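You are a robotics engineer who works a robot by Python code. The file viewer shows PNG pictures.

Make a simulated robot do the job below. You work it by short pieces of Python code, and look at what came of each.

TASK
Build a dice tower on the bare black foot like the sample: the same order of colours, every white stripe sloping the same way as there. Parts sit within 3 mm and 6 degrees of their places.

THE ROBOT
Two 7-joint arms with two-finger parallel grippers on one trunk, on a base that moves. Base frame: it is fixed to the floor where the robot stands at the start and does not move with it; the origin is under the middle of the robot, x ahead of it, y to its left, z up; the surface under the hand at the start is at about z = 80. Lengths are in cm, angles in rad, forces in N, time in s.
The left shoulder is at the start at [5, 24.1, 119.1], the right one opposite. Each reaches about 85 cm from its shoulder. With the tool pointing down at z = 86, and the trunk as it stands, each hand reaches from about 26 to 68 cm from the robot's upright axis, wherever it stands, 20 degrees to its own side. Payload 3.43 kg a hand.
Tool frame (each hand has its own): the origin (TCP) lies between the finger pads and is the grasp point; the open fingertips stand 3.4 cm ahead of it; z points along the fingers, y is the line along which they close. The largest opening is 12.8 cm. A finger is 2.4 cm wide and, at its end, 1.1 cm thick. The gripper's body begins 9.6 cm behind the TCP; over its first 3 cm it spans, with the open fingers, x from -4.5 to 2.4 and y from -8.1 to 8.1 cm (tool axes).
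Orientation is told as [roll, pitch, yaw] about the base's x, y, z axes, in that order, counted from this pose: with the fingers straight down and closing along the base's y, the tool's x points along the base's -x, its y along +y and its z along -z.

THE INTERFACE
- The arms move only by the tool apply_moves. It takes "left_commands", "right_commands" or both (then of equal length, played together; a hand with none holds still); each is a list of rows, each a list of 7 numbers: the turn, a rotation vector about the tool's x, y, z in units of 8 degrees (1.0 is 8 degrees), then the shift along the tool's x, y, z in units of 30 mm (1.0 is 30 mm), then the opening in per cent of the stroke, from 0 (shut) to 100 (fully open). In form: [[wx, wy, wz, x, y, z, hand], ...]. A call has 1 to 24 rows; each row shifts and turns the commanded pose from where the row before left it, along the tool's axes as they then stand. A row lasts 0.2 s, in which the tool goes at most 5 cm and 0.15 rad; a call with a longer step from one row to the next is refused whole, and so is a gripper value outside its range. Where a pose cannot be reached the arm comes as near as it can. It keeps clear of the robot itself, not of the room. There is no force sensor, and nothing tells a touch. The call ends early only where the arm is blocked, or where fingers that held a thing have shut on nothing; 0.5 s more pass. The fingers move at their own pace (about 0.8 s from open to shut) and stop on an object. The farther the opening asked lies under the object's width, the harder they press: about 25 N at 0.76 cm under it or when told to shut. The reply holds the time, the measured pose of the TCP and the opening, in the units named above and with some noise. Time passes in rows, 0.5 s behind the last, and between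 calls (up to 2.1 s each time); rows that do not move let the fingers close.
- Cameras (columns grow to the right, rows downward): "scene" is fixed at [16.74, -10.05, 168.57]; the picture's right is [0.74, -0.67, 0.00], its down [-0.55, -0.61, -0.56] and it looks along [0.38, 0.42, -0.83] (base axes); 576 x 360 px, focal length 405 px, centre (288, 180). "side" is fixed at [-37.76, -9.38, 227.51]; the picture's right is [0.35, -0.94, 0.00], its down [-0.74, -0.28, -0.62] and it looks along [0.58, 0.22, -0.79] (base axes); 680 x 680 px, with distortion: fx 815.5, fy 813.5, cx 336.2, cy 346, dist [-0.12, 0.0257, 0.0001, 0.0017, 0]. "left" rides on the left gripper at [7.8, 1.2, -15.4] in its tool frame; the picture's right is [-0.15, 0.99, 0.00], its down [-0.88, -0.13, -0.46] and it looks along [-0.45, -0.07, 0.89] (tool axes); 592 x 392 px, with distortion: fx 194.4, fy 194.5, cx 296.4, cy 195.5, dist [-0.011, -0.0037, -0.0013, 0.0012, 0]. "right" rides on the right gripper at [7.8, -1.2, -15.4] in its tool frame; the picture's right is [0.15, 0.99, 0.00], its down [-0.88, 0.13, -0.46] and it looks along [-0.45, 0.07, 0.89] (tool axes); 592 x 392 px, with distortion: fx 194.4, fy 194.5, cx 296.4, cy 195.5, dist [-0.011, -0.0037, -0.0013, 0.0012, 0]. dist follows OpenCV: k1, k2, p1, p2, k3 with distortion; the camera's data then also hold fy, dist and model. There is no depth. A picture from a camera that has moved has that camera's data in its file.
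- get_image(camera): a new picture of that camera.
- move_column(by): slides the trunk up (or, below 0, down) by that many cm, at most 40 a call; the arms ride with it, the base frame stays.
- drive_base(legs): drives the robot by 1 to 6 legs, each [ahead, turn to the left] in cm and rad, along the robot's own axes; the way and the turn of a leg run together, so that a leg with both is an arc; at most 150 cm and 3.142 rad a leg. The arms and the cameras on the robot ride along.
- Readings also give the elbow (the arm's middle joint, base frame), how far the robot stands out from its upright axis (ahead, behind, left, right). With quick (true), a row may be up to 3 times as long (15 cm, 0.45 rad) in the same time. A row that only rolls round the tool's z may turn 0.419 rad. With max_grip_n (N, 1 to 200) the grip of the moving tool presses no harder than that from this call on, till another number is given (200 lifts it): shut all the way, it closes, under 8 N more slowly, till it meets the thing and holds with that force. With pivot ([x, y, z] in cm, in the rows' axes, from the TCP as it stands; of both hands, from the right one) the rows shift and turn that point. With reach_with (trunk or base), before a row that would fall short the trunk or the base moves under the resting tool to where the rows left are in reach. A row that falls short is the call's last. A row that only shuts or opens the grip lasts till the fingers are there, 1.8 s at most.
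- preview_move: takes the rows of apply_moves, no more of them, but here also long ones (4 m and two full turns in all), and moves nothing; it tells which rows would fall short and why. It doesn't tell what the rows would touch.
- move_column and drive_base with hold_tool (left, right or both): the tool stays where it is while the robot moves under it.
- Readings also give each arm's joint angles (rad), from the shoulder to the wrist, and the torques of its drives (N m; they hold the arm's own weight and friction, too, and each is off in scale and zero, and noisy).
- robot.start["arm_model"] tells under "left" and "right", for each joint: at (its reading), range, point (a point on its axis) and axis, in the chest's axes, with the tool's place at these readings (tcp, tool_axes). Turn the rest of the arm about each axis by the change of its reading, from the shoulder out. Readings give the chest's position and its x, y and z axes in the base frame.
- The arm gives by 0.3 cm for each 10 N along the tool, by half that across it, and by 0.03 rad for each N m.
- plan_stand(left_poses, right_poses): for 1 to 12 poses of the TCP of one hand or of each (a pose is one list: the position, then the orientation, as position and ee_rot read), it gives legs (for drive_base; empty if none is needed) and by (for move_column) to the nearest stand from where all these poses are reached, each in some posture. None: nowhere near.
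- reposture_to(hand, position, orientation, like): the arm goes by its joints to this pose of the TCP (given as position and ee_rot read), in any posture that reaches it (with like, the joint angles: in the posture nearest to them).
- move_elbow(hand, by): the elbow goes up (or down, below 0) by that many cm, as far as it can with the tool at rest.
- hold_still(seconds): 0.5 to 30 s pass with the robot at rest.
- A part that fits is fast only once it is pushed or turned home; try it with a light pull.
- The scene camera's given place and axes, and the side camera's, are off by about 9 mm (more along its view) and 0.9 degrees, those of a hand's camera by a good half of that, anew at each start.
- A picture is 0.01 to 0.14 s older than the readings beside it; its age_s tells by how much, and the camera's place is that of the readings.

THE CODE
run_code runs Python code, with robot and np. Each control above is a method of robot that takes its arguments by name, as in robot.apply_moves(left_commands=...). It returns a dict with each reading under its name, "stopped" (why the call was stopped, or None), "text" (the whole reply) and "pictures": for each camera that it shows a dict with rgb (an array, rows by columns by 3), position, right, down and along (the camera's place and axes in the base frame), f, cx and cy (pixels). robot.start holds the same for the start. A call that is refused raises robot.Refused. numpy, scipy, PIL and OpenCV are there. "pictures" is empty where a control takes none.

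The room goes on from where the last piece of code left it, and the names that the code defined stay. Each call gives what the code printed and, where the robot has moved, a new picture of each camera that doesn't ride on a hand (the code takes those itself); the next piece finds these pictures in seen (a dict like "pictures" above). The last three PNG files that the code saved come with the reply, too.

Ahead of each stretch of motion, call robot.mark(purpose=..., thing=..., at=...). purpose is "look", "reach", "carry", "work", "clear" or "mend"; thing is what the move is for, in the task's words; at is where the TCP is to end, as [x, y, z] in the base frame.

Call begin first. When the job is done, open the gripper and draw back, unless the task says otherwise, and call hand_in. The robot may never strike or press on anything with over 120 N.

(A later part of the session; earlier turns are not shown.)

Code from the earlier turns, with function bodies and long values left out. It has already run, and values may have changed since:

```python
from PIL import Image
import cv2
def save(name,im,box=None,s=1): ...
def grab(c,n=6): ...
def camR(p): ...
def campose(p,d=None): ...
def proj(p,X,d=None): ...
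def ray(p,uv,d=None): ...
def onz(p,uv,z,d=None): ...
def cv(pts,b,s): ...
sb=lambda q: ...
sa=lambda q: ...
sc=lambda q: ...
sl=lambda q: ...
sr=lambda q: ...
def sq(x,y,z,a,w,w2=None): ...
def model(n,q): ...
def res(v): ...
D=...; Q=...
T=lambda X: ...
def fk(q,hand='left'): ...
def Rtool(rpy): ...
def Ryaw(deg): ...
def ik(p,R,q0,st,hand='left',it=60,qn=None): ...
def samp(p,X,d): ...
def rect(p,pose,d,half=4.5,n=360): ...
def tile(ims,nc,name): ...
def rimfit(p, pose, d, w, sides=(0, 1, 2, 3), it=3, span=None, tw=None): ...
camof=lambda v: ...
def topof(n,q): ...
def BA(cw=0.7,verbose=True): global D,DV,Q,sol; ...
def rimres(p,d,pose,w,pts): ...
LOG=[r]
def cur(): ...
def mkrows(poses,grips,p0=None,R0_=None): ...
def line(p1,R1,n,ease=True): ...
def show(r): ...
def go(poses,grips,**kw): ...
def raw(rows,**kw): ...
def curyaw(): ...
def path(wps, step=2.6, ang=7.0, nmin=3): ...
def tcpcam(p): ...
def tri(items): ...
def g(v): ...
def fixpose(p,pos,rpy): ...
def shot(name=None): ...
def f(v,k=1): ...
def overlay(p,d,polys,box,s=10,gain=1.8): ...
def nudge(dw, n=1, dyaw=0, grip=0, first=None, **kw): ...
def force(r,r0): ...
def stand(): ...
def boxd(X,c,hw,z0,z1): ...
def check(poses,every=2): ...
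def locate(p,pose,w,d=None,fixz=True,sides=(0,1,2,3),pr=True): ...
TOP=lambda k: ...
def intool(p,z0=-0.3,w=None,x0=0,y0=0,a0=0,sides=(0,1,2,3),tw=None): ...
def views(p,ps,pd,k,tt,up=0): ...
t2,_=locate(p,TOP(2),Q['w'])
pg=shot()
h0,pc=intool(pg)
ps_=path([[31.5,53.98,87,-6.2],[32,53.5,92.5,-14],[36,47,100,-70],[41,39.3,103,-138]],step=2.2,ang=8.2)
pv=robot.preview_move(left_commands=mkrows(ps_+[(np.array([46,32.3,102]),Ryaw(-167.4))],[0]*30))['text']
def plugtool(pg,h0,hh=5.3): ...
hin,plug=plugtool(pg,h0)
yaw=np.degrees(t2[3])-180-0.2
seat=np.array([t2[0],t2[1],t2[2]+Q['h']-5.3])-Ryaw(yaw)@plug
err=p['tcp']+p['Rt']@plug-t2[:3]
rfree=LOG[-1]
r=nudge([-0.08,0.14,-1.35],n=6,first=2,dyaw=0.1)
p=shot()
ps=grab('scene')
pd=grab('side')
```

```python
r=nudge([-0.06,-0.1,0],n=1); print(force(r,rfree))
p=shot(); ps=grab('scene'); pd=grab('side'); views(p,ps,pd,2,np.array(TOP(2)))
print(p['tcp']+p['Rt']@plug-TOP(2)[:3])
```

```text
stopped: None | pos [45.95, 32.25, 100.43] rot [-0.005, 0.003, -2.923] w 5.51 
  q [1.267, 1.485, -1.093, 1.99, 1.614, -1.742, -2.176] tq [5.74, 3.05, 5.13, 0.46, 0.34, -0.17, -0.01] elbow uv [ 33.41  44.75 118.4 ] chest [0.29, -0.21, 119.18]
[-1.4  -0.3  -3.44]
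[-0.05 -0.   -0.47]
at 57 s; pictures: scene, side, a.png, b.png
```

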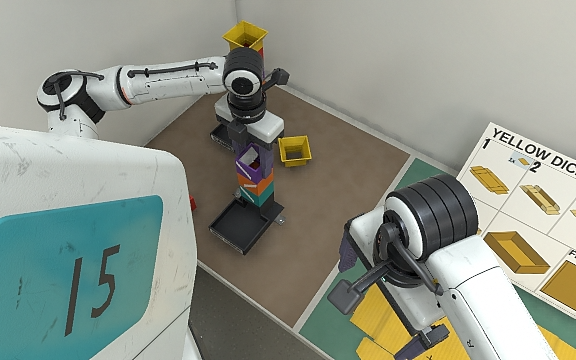

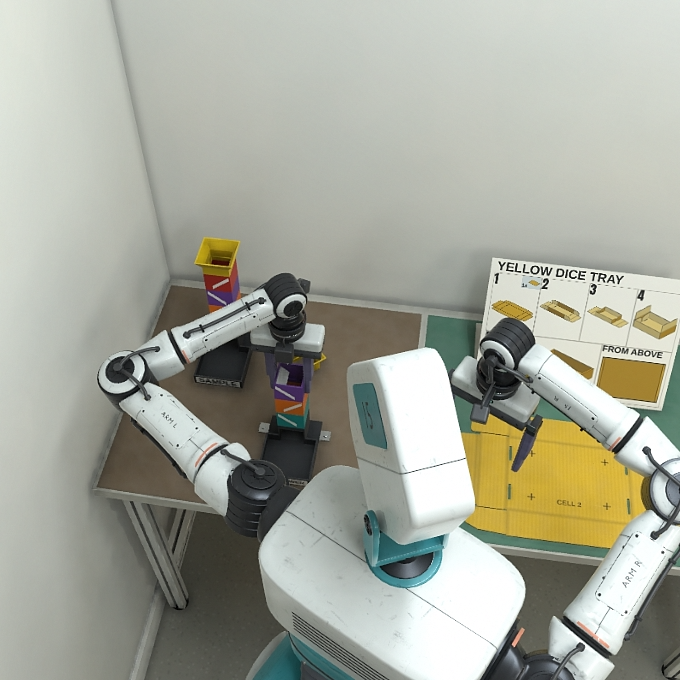

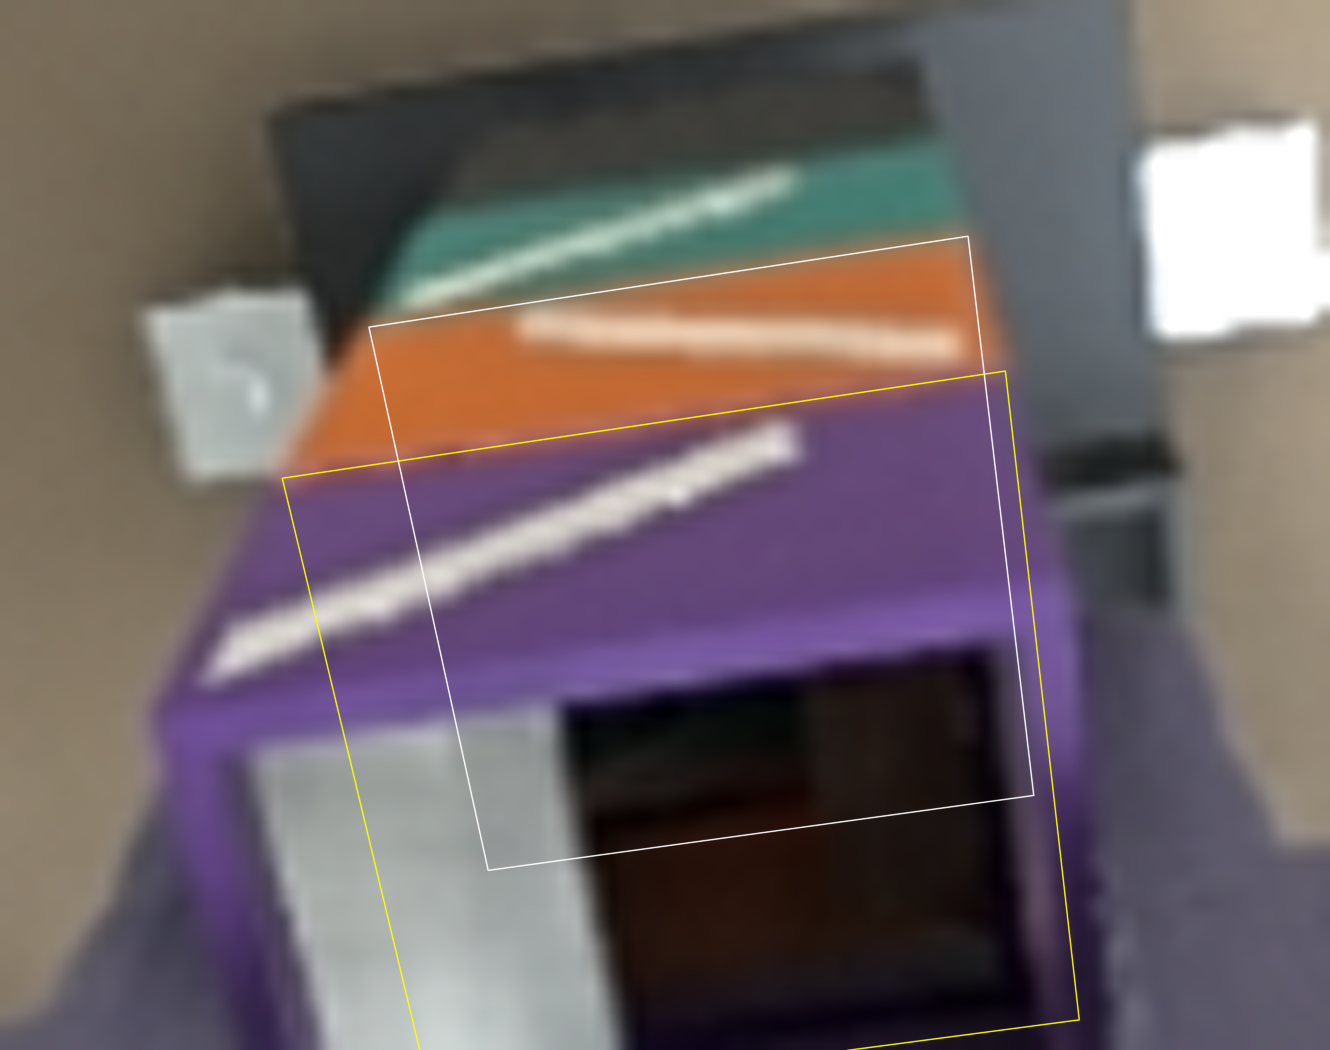

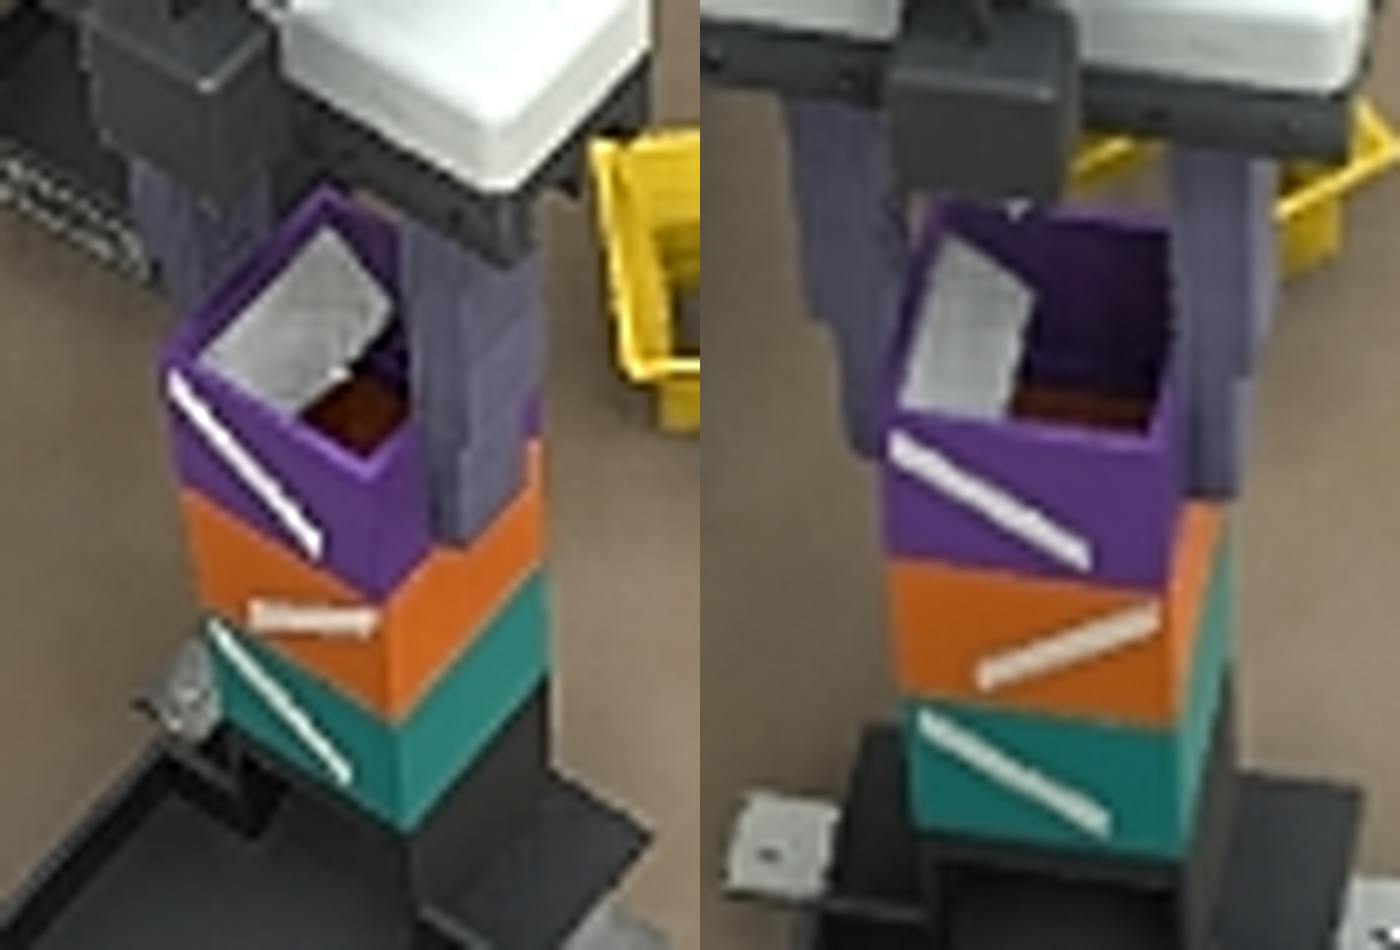

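```python
robot.mark(purpose='clear',thing='purple part',at=[46.0,32.25,105.7])
r=raw([[0,0,0,0,0,0,62]]); assert r['left_gripper_width']>7
r=nudge([0,0,5.4],n=3,grip=62)
p=shot('left11'); ps=grab('scene'); pd=grab('side')
t3,_=locate(p,TOP(3),Q['w']); _=locate(p,TOP(3),Q['w'],fixz=False); views(p,ps,pd,3,t3)
LEV=0.4
ps_=path([[41,36.5,105.7,-168],[34.5,41.5,99.5,-169],[Q['redx'],Q['redy'],92,np.degrees(Q['reda'])-180]],step=2.6); print(len(ps_))
ext=ps_+[(np.array([30.7,44.4,85]),Ryaw(-169.5))]
check(ext,2)
pv=robot.preview_move(left_commands=mkrows(ext,[62]*30))['text']; print(pv)
```

```text
stopped: None | pos [45.89, 32.25, 100.22] rot [-0.01, 0.0, -2.923] w 7.88 
  q [1.267, 1.478, -1.094, 1.986, 1.611, -1.751, -2.173] tq [7.43, 2.37, 6.16, -0.42, 0.0, -0.1, 0.0] elbow uv [ 33.46  44.55 118.59] chest [0.3, -0.2, 119.18]
stopped: None | pos [45.88, 32.3, 105.72] rot [-0.01, 0.0, -2.923] w 7.88 
  q [1.36, 1.435, -1.002, 1.946, 1.674, -1.923, -2.157] tq [7.24, 1.46, 5.67, -0.62, -0.06, -0.02, -0.01] elbow uv [ 34.58  43.9  118.92] chest [0.3, -0.19, 119.18]
pose [ 46.05  32.23 100.67] 12.91 res [-0.15 -0.04 -1.05 -0.81 -0.15 -0.09 -0.7  -1.08] 4.7
pose [ 45.85  32.23 100.14] 12.9 res [ 0.3   0.42 -0.48 -0.3   0.42  0.48 -0.19 -0.55] 4.7
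11
0 [ 44.91  33.16 105.72] [ 1.35  1.48 -1.    1.97  1.69 -1.91 -2.18] 0.0 elbow [ 33.31  44.54 119.28] fore-sample 30.2 hand-sample 18.1 hand max uv [61.82 28.96]
2 [ 40.97  36.52 105.7 ] [ 1.34  1.68 -1.01  2.06  1.75 -1.86 -2.27] 0.0 elbow [ 28.09  47.45 120.61] fore-sample 31.2 hand-sample 17.4 hand max uv [58.72 33.14]
4 [ 37.41  39.3  103.39] [ 1.32  1.88 -1.09  2.15  1.76 -1.73 -2.39] 0.0 elbow [ 22.4   49.24 122.03] fore-sample 31.1 hand-sample 16.9 hand max uv [55.85 36.67]
6 [34.58 41.44 99.62] [ 1.3   2.03 -1.24  2.22  1.71 -1.57 -2.5 ] 0.0 elbow [ 17.94  49.81 123.12] fore-sample 30.7 hand-sample 17.0 hand max uv [53.56 39.41]
8 [32.14 43.3  95.46] [ 1.28  2.14 -1.41  2.25  1.63 -1.41 -2.59] 0.0 elbow [ 14.92  49.79 123.86] fore-sample 30.7 hand-sample 18.3 hand max uv [51.59 41.79]
10 [30.73 44.37 92.  ] [ 1.26  2.17 -1.54  2.25  1.56 -1.29 -2.63] 0.0 elbow [ 13.97  49.72 124.14] fore-sample 30.9 hand-sample 19.5 hand max uv [50.45 43.16]
11 [30.7 44.4 85. ] [ 1.23  2.07 -1.76  2.18  1.41 -1.07 -2.58] 0.0 elbow [ 16.87  49.85 123.26] fore-sample 30.3 hand-sample 19.7 hand max uv [50.43 43.26]
every row is in reach
at 59 s; pictures: scene, side, a.png, b.png
```

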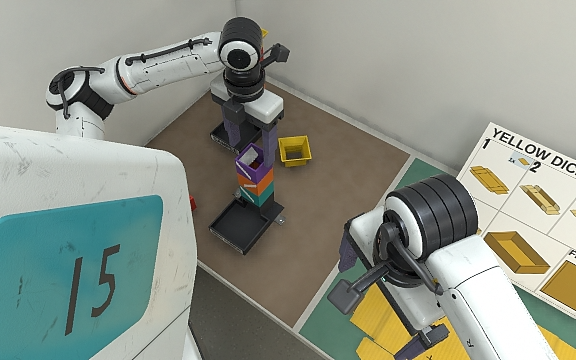

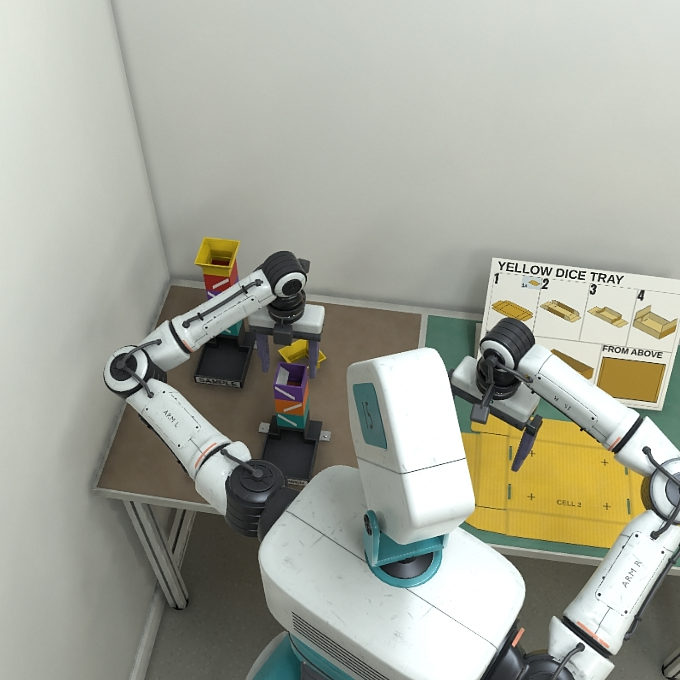

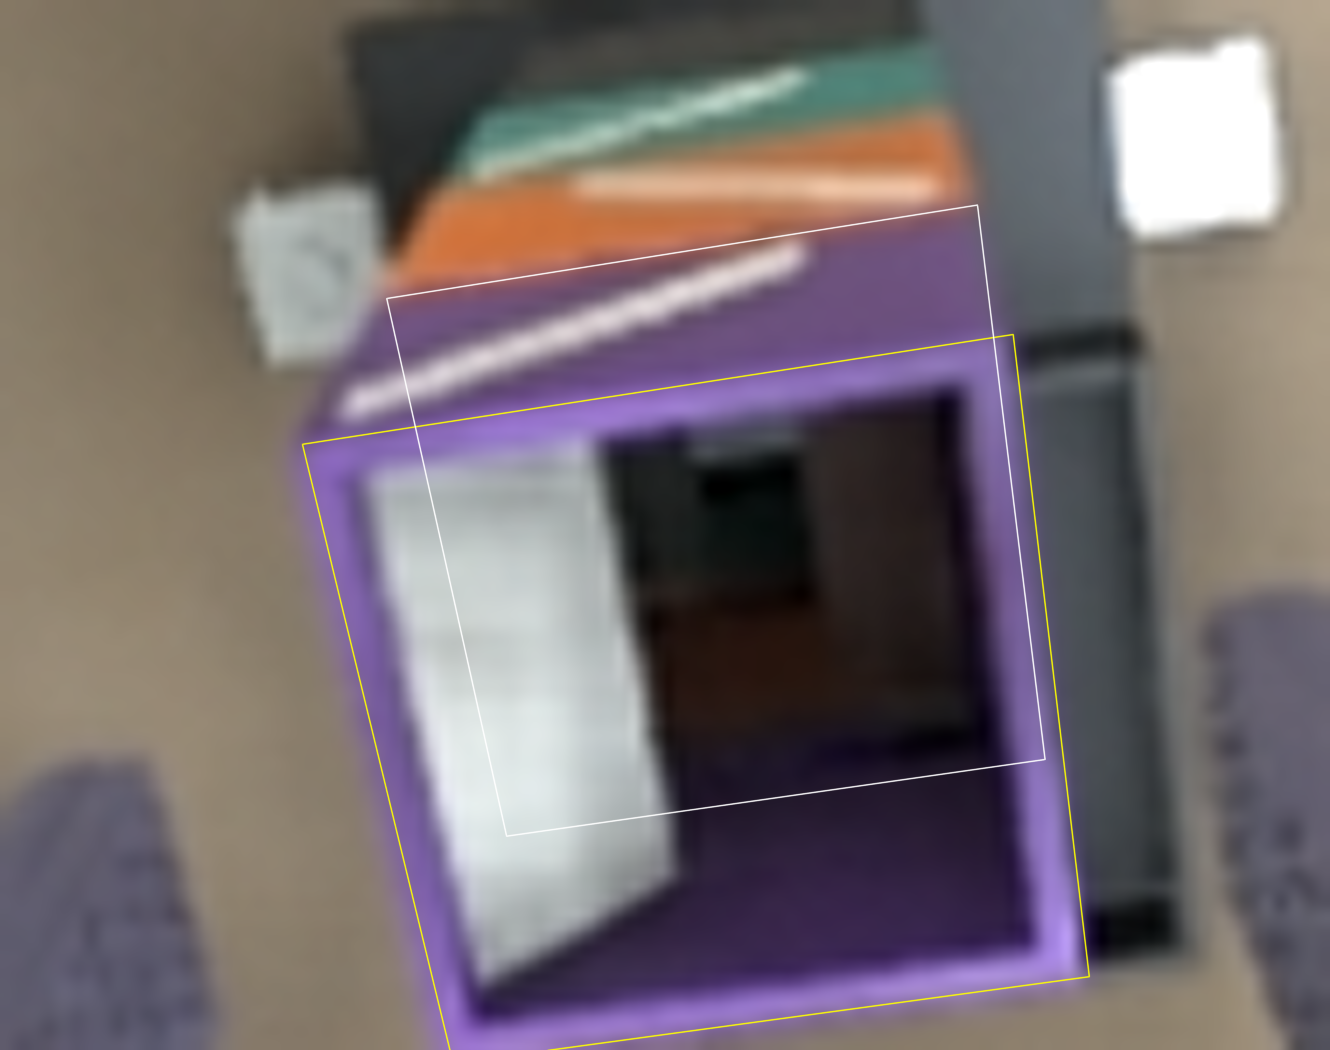

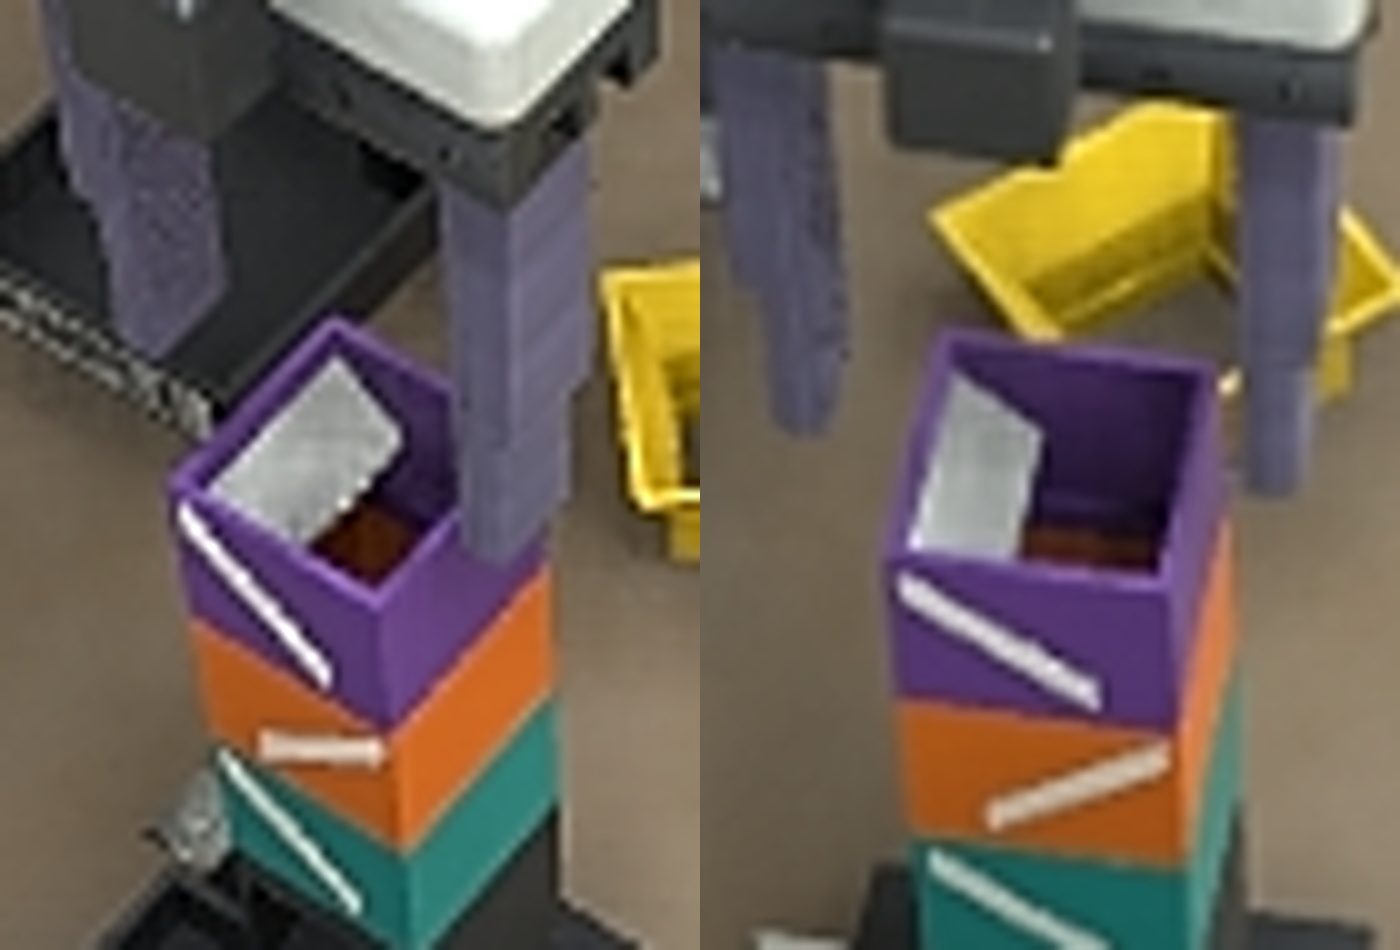

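```python
robot.mark(purpose='reach',thing='red part',at=[30.7,44.4,85.0])
r=go(ps_,62)
p=shot('left12'); pr_,pts=locate(p,*topof('red',Q)); _=locate(p,*topof('red',Q),fixz=False)
ps=grab('scene'); pd=grab('side')
tS,_=locate(ps,TOP(3),Q['w'],D['scene']); tD,_=locate(pd,TOP(3),Q['w'],D['side'])
save('a.png',p['rgb'],None,2)
ext=[(np.array(x),Ryaw(-169)) for x in [(30.7,44.4,85),(31,44,92),(35,41,103),(39,37.5,107.7),(46,32.3,107.5),(46,32.3,105),(46,32.3,110.7)]]
print(robot.preview_move(left_commands=mkrows(ext,[62]*30))['text'])
```

```text
stopped: None | pos [30.92, 44.3, 91.98] rot [-0.003, -0.004, -2.958] w 7.88 
  q [1.311, 2.162, -1.562, 2.248, 1.553, -1.325, -2.627] tq [-0.25, 2.81, 5.64, 0.24, -0.01, -0.09, 0.03] elbow uv [ 14.32  50.33 123.18] chest [0.35, -0.04, 119.15]
pose [30.77 44.39 85.33] 10.39 res [-0.04  0.01  0.11  0.05  0.   -0.04  0.06  0.1 ] 2.9
pose [30.78 44.39 85.37] 10.39 res [-0.07 -0.02  0.07  0.02 -0.03 -0.08  0.03  0.06] 2.9
pose [ 45.93  32.21 100.67] 13.45 res [ 0.04  0.16 -0.05  0.04  0.23 -0.04 -0.04  0.03] 11.8
pose [ 45.97  32.25 100.67] 12.67 res [ 0.    0.06 -0.37 -0.41  0.06 -0.   -0.41 -0.36] 5.8
every row is in reach
at 62 s; pictures: scene, side, a.png
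```

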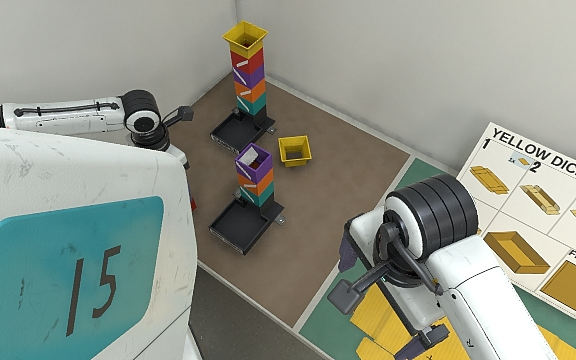

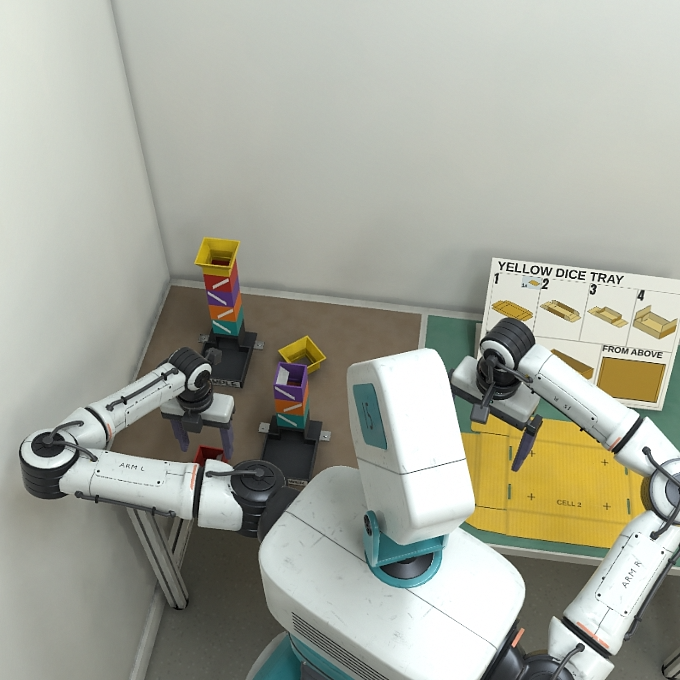

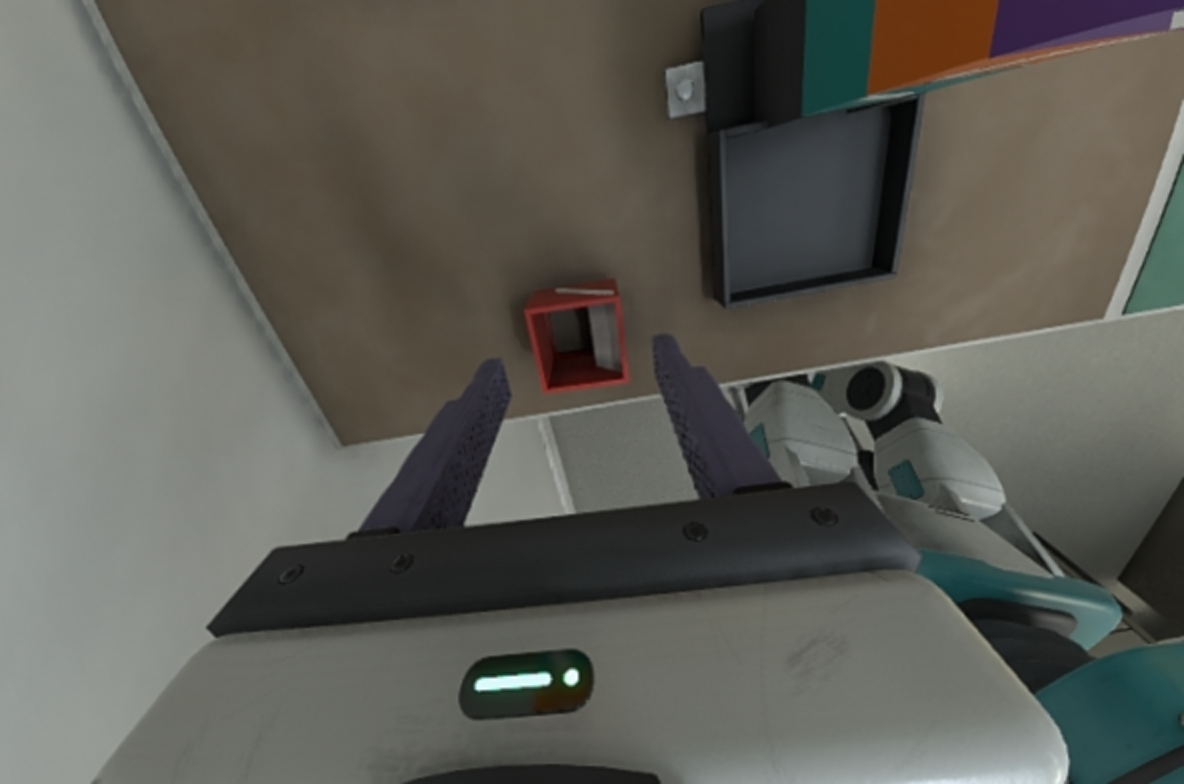

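```python
t3=np.array([46.0,32.25,TOP(3)[2],np.radians(12.8)])
robot.mark(purpose='reach',thing='red part',at=[30.77,44.39,85.0])
r=go(path([[30.79,44.37,85.05,-169.6]],step=2),60)
r=raw([[0,0,0,0,0,0,0]]); assert 5.2<r['left_gripper_width']<5.7
pg=shot(); h0,pc=intool(pg)
robot.mark(purpose='carry',thing='red part',at=[46.0,32.25,105.2])
ps_=path([[30.8,44.35,87,-169.6],[31.5,44,93,-169.3],[35,41.3,103,-168.5],[39.7,37.7,107.6,-167.5]],step=2.4); print(len(ps_))
r=go(ps_,0)
p=shot(); h,pc=intool(p)
tile([cv2.resize(np.clip(x['rgbf'][130:250,230:350]*1.5,0,255),None,fx=6,fy=6,interpolation=cv2.INTER_CUBIC) for x in (pg,p)],2,'a.png')
save('b.png',p['rgb'],None,2)
_=locate(p,t3,Q['w'])
```

```text
stopped: None | pos [30.87, 44.45, 85.0] rot [0.003, -0.001, -2.959] w 7.61 
  q [1.283, 2.075, -1.799, 2.182, 1.403, -1.098, -2.585] tq [0.26, 3.46, 5.19, 0.94, -0.03, 0.02, 0.02] elbow uv [ 16.57  49.87 122.3 ] chest [0.38, -0.04, 119.18]
stopped: None | pos [30.88, 44.45, 85.0] rot [0.003, -0.001, -2.959] w 5.51 
  q [1.285, 2.075, -1.799, 2.182, 1.403, -1.098, -2.585] tq [-0.01, 2.63, 5.08, 0.61, 0.02, -0.01, -0.01] elbow uv [ 16.57  49.87 122.3 ] chest [0.39, -0.04, 119.18]
in tool x,y,z,yaw(up) 0.186 0.037 -0.463 0.19 res [ 0.22  0.02  0.05 -0.32  0.16  0.16 -0.4   0.14] 4.1
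13
stopped: None | pos [39.73, 37.5, 107.6] rot [0.001, 0.003, -2.921] w 5.51 
  q [1.368, 1.728, -0.967, 2.073, 1.799, -1.904, -2.283] tq [4.84, 2.12, 5.39, -0.69, 0.1, 0.09, -0.01] elbow uv [ 26.75  47.71 121.35] chest [0.39, -0.03, 119.18]
in tool x,y,z,yaw(up) 0.205 0.038 -0.494 0.47 res [ 0.25  0.09 -0.06 -0.31  0.18  0.27 -0.35 -0.01] 5.4
pose [ 46.15  32.28 100.67] 12.88 res [-0.06 -0.13  0.04  0.02 -0.08 -0.15 -0.06  0.11] 5.2
at 68 s; pictures: scene, side, a.png, b.png
```

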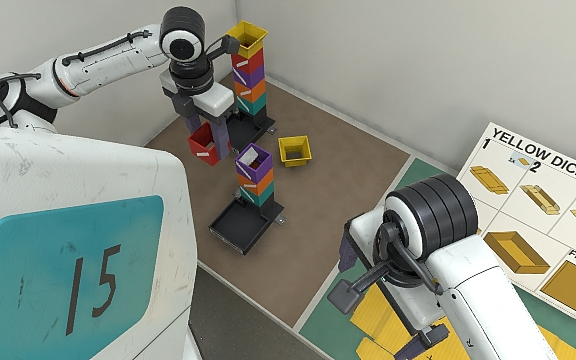

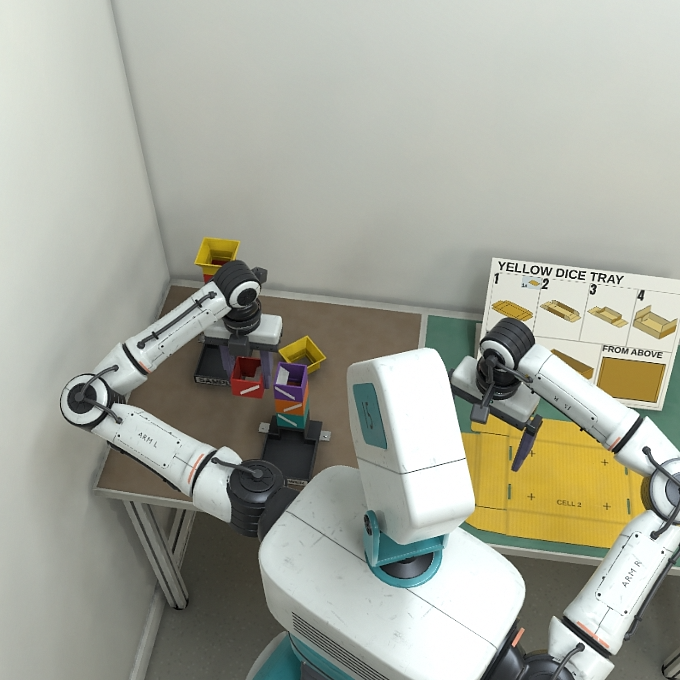

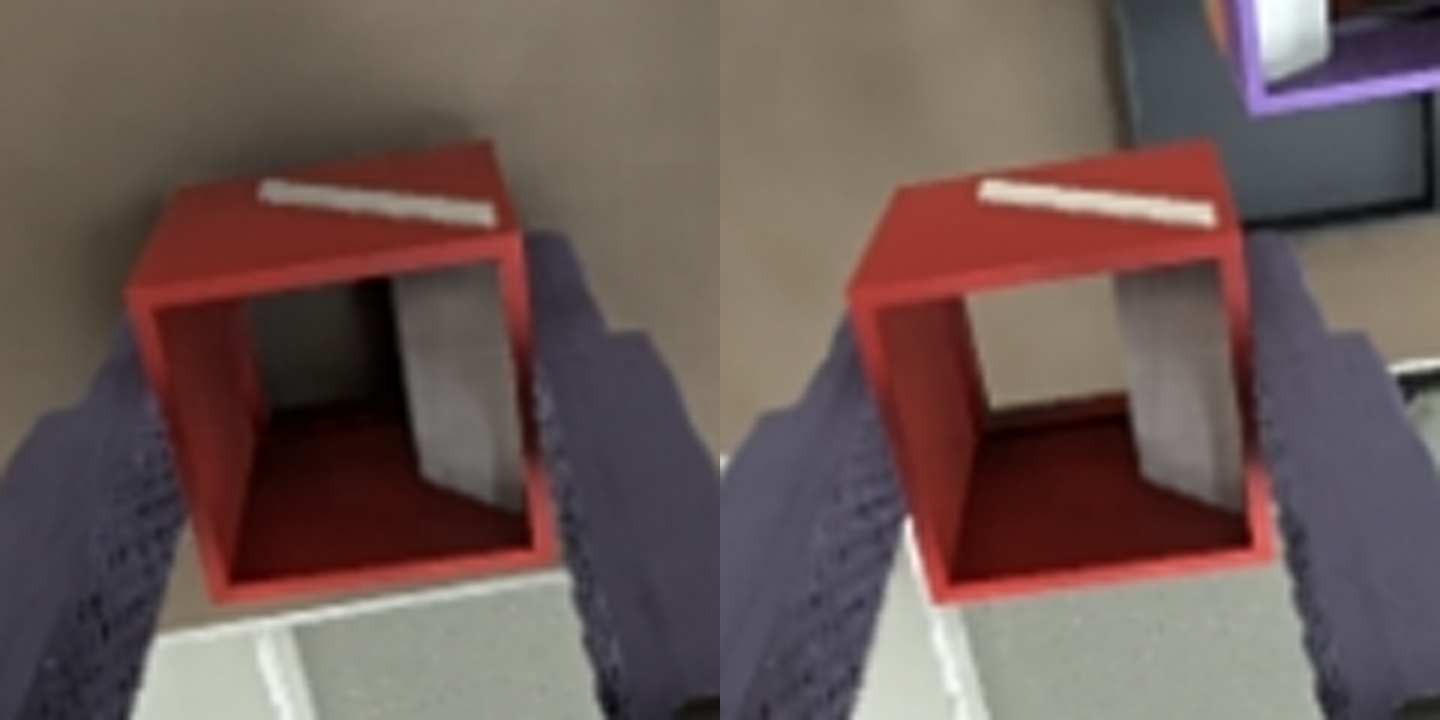

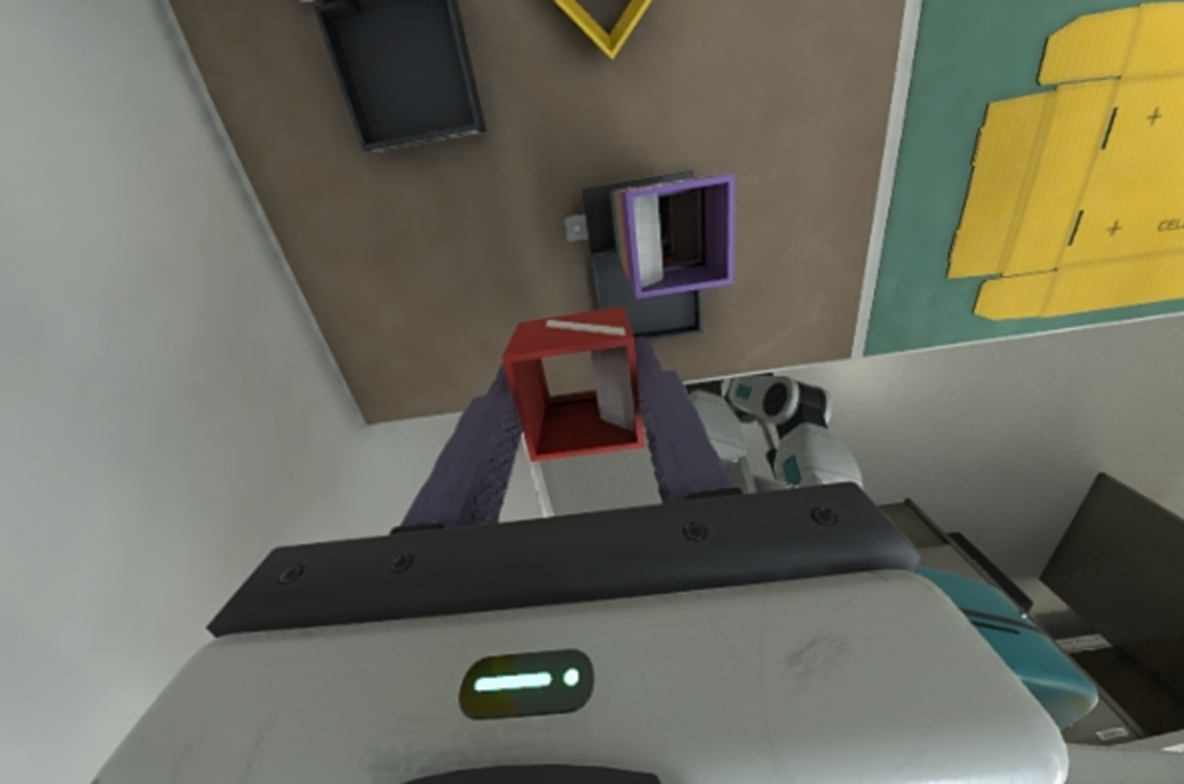

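```python
pcarry=p
h0b,pc=intool(pg,x0=-.15,z0=-.33); h1b,pc=intool(p,x0=-.15,z0=-.33)
hh=np.array([-.13,-.02,.33,np.radians(.2)])
Image.fromarray(overlay(pc,D['left'],[(sq(*hh,Q['w']),(255,255,0)),(sq(*hh,Q['w']-.6),(255,255,0)),(sq(hh[0],hh[1],hh[2]-Q['h'],hh[3],Q['w']),(255,255,255))],(240,145,335,240),12,1.6)).save('a.png')
```

```text
in tool x,y,z,yaw(up) -0.165 0.02 -0.379 0.32 res [-0.1  -0.1   0.25 -0.05 -0.19 -0.07  0.01  0.19] 5.4
in tool x,y,z,yaw(up) -0.153 0.017 -0.377 0.43 res [-0.12 -0.01  0.22 -0.08 -0.11 -0.07 -0.01  0.14] 6.2
at 68 s; pictures: a.png
```

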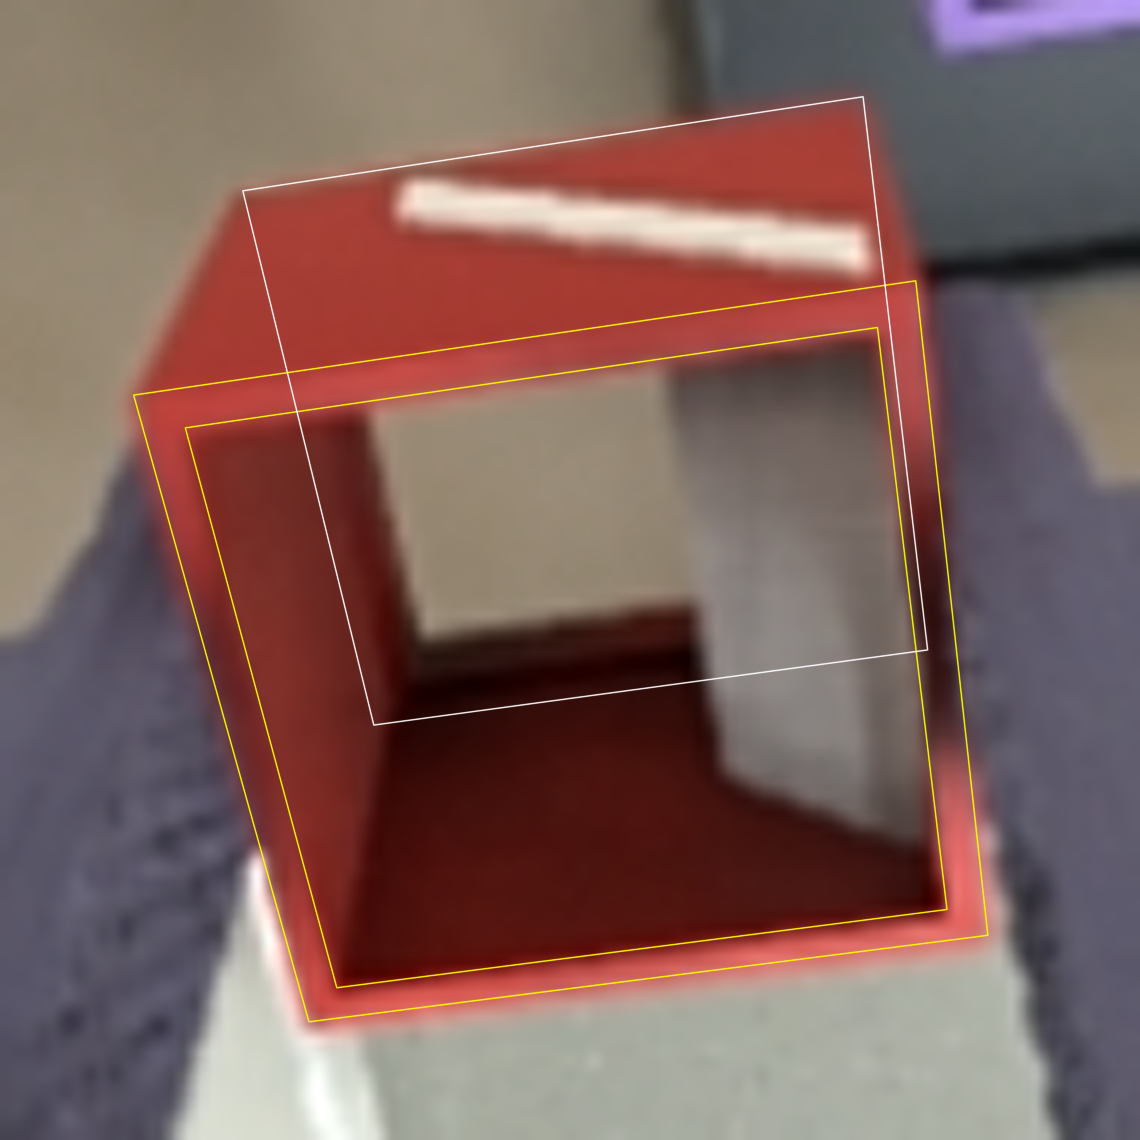

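```python
hin,plug=plugtool(pg,h1b); plug[0]+=.02; print(hin,plug)
t3[:2]=[46.06,32.26]
yaw=np.degrees(t3[3])-180-0.3
seat=np.array([t3[0],t3[1],t3[2]+Q['h']-5.3])-Ryaw(yaw)@plug; print('seat',seat,yaw)
robot.mark(purpose='carry',thing='red part',at=[float(x) for x in seat])
r=go(path([[44.8,33.4,107.6,-167.5],[seat[0]-.05,seat[1]+.12,seat[2]+1.3,yaw]],step=2),0)
p=shot(); ps=grab('scene'); pd=grab('side'); views(p,ps,pd,3,t3)
err=p['tcp']+p['Rt']@plug-t3[:3]; print('plug - target',err,'yaw err',curyaw()-yaw)
```

```text
[-0.15  0.02 -0.38] [-0.13  0.02  4.92]
seat [ 46.18  32.3  105.12] -167.5
stopped: None | pos [46.01, 32.44, 106.19] rot [0.0, 0.001, -2.925] w 5.51 
  q [1.332, 1.431, -0.951, 1.934, 1.677, -1.941, -2.168] tq [7.54, 2.15, 6.0, -0.13, 0.04, 0.09, 0.03] elbow uv [ 34.61  43.55 118.56] chest [0.38, -0.03, 119.18]
plug - target [-0.17  0.14  0.6 ] yaw err -0.09015507576577875
at 70 s; pictures: scene, side, a.png, b.png
```

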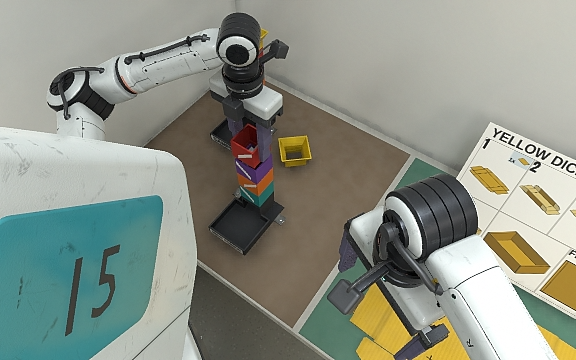

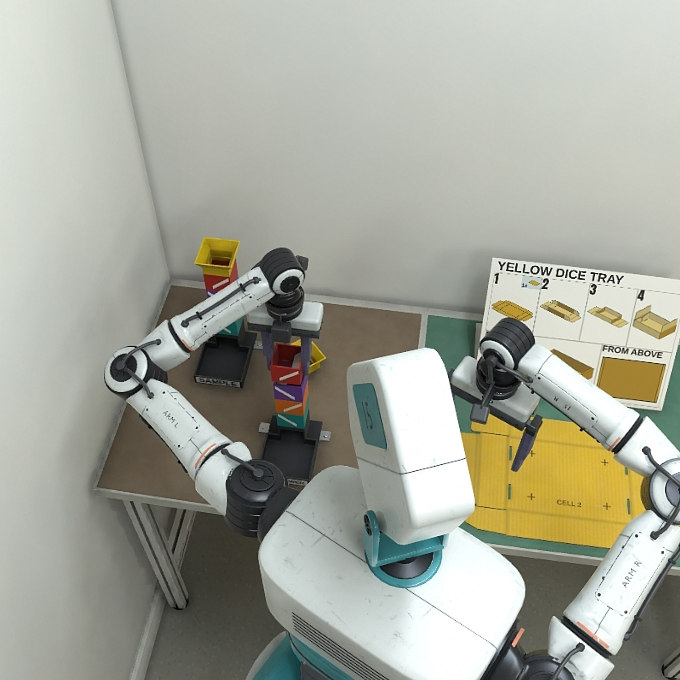

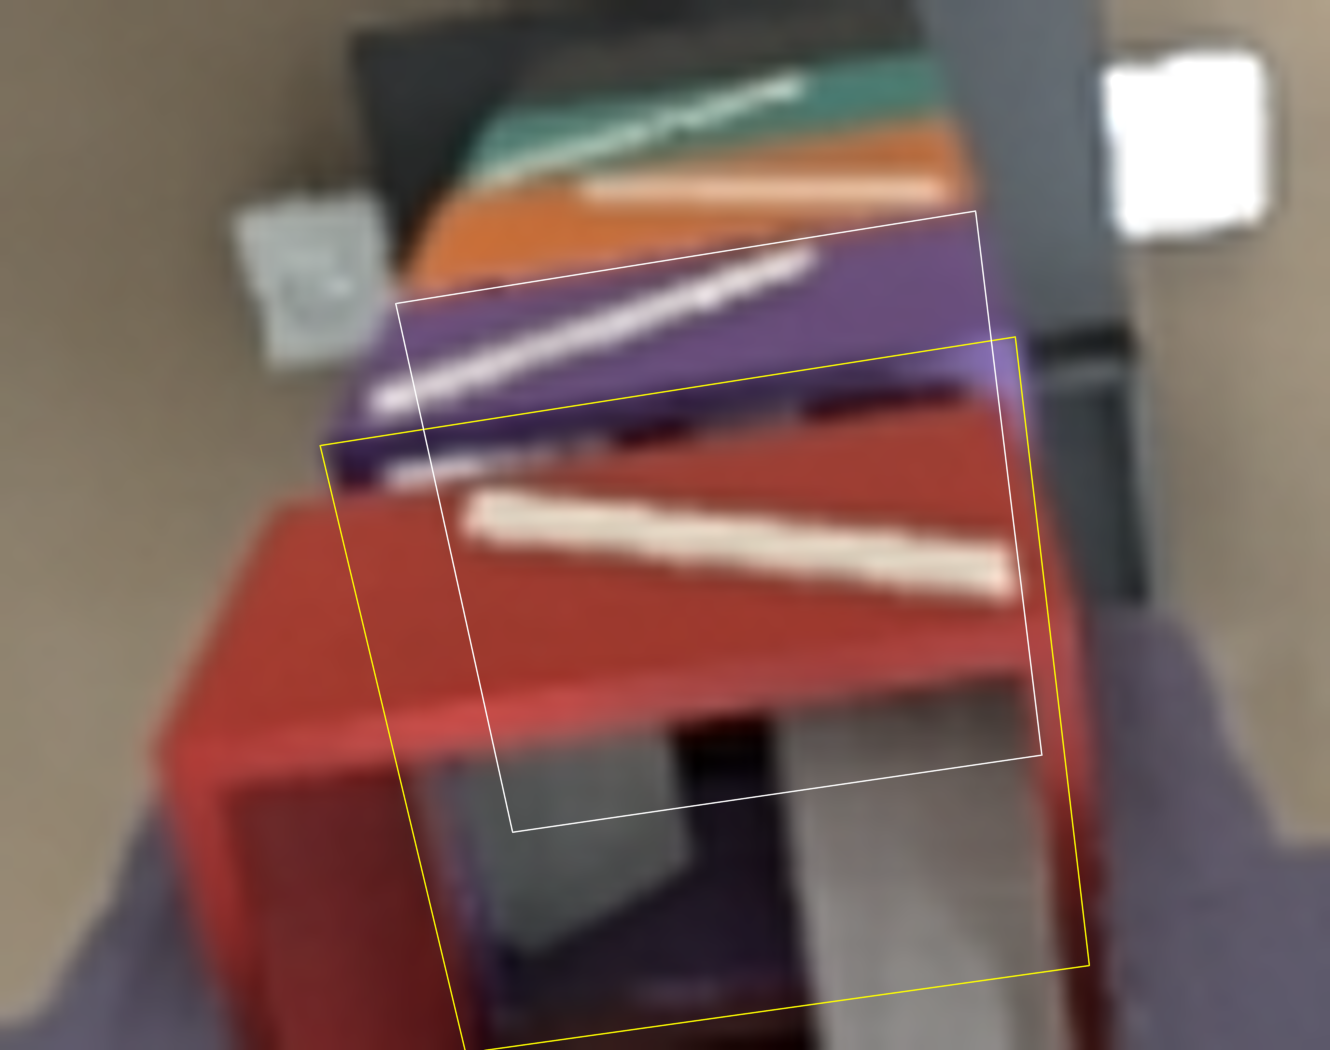

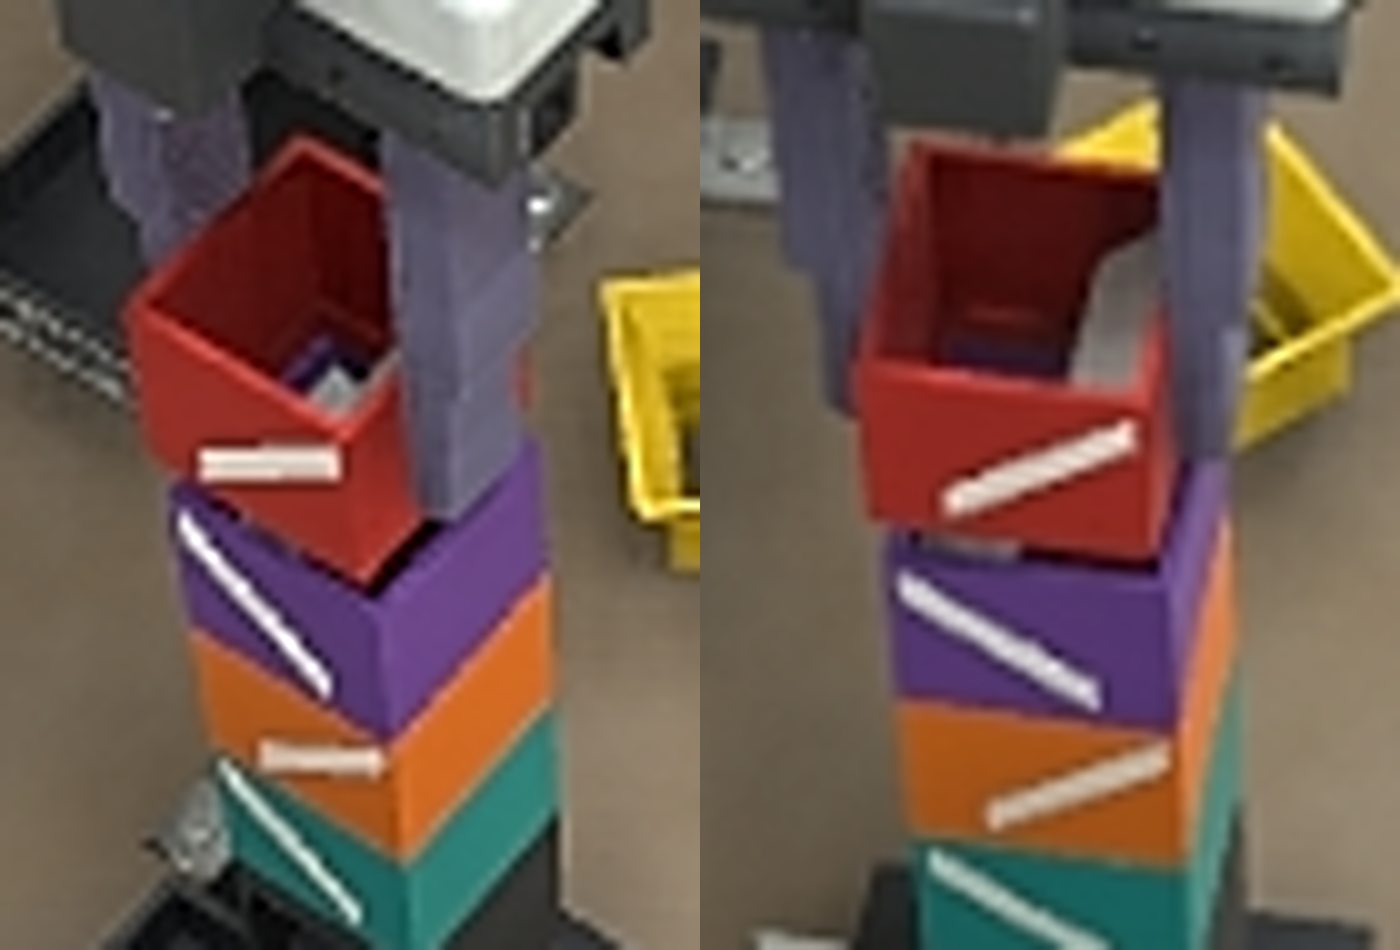

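```python
r=nudge([0.15,-0.15,-0.25],n=2)
p=shot(); ps=grab('scene'); pd=grab('side'); views(p,ps,pd,3,t3)
err=p['tcp']+p['Rt']@plug-t3[:3]; print('plug - target',err,'yaw err',curyaw()-yaw)
```

```text
stopped: None | pos [46.11, 32.28, 106.16] rot [0.0, 0.001, -2.923] w 5.51 
  q [1.328, 1.426, -0.953, 1.932, 1.674, -1.936, -2.164] tq [7.6, 2.07, 5.92, -0.44, -0.04, 0.03, 0.02] elbow uv [ 34.68  43.97 118.69] chest [0.39, -0.04, 119.18]
plug - target [-0.07 -0.02  0.57] yaw err 0.02443648326035941
at 70 s; pictures: scene, side, a.png, b.png
```

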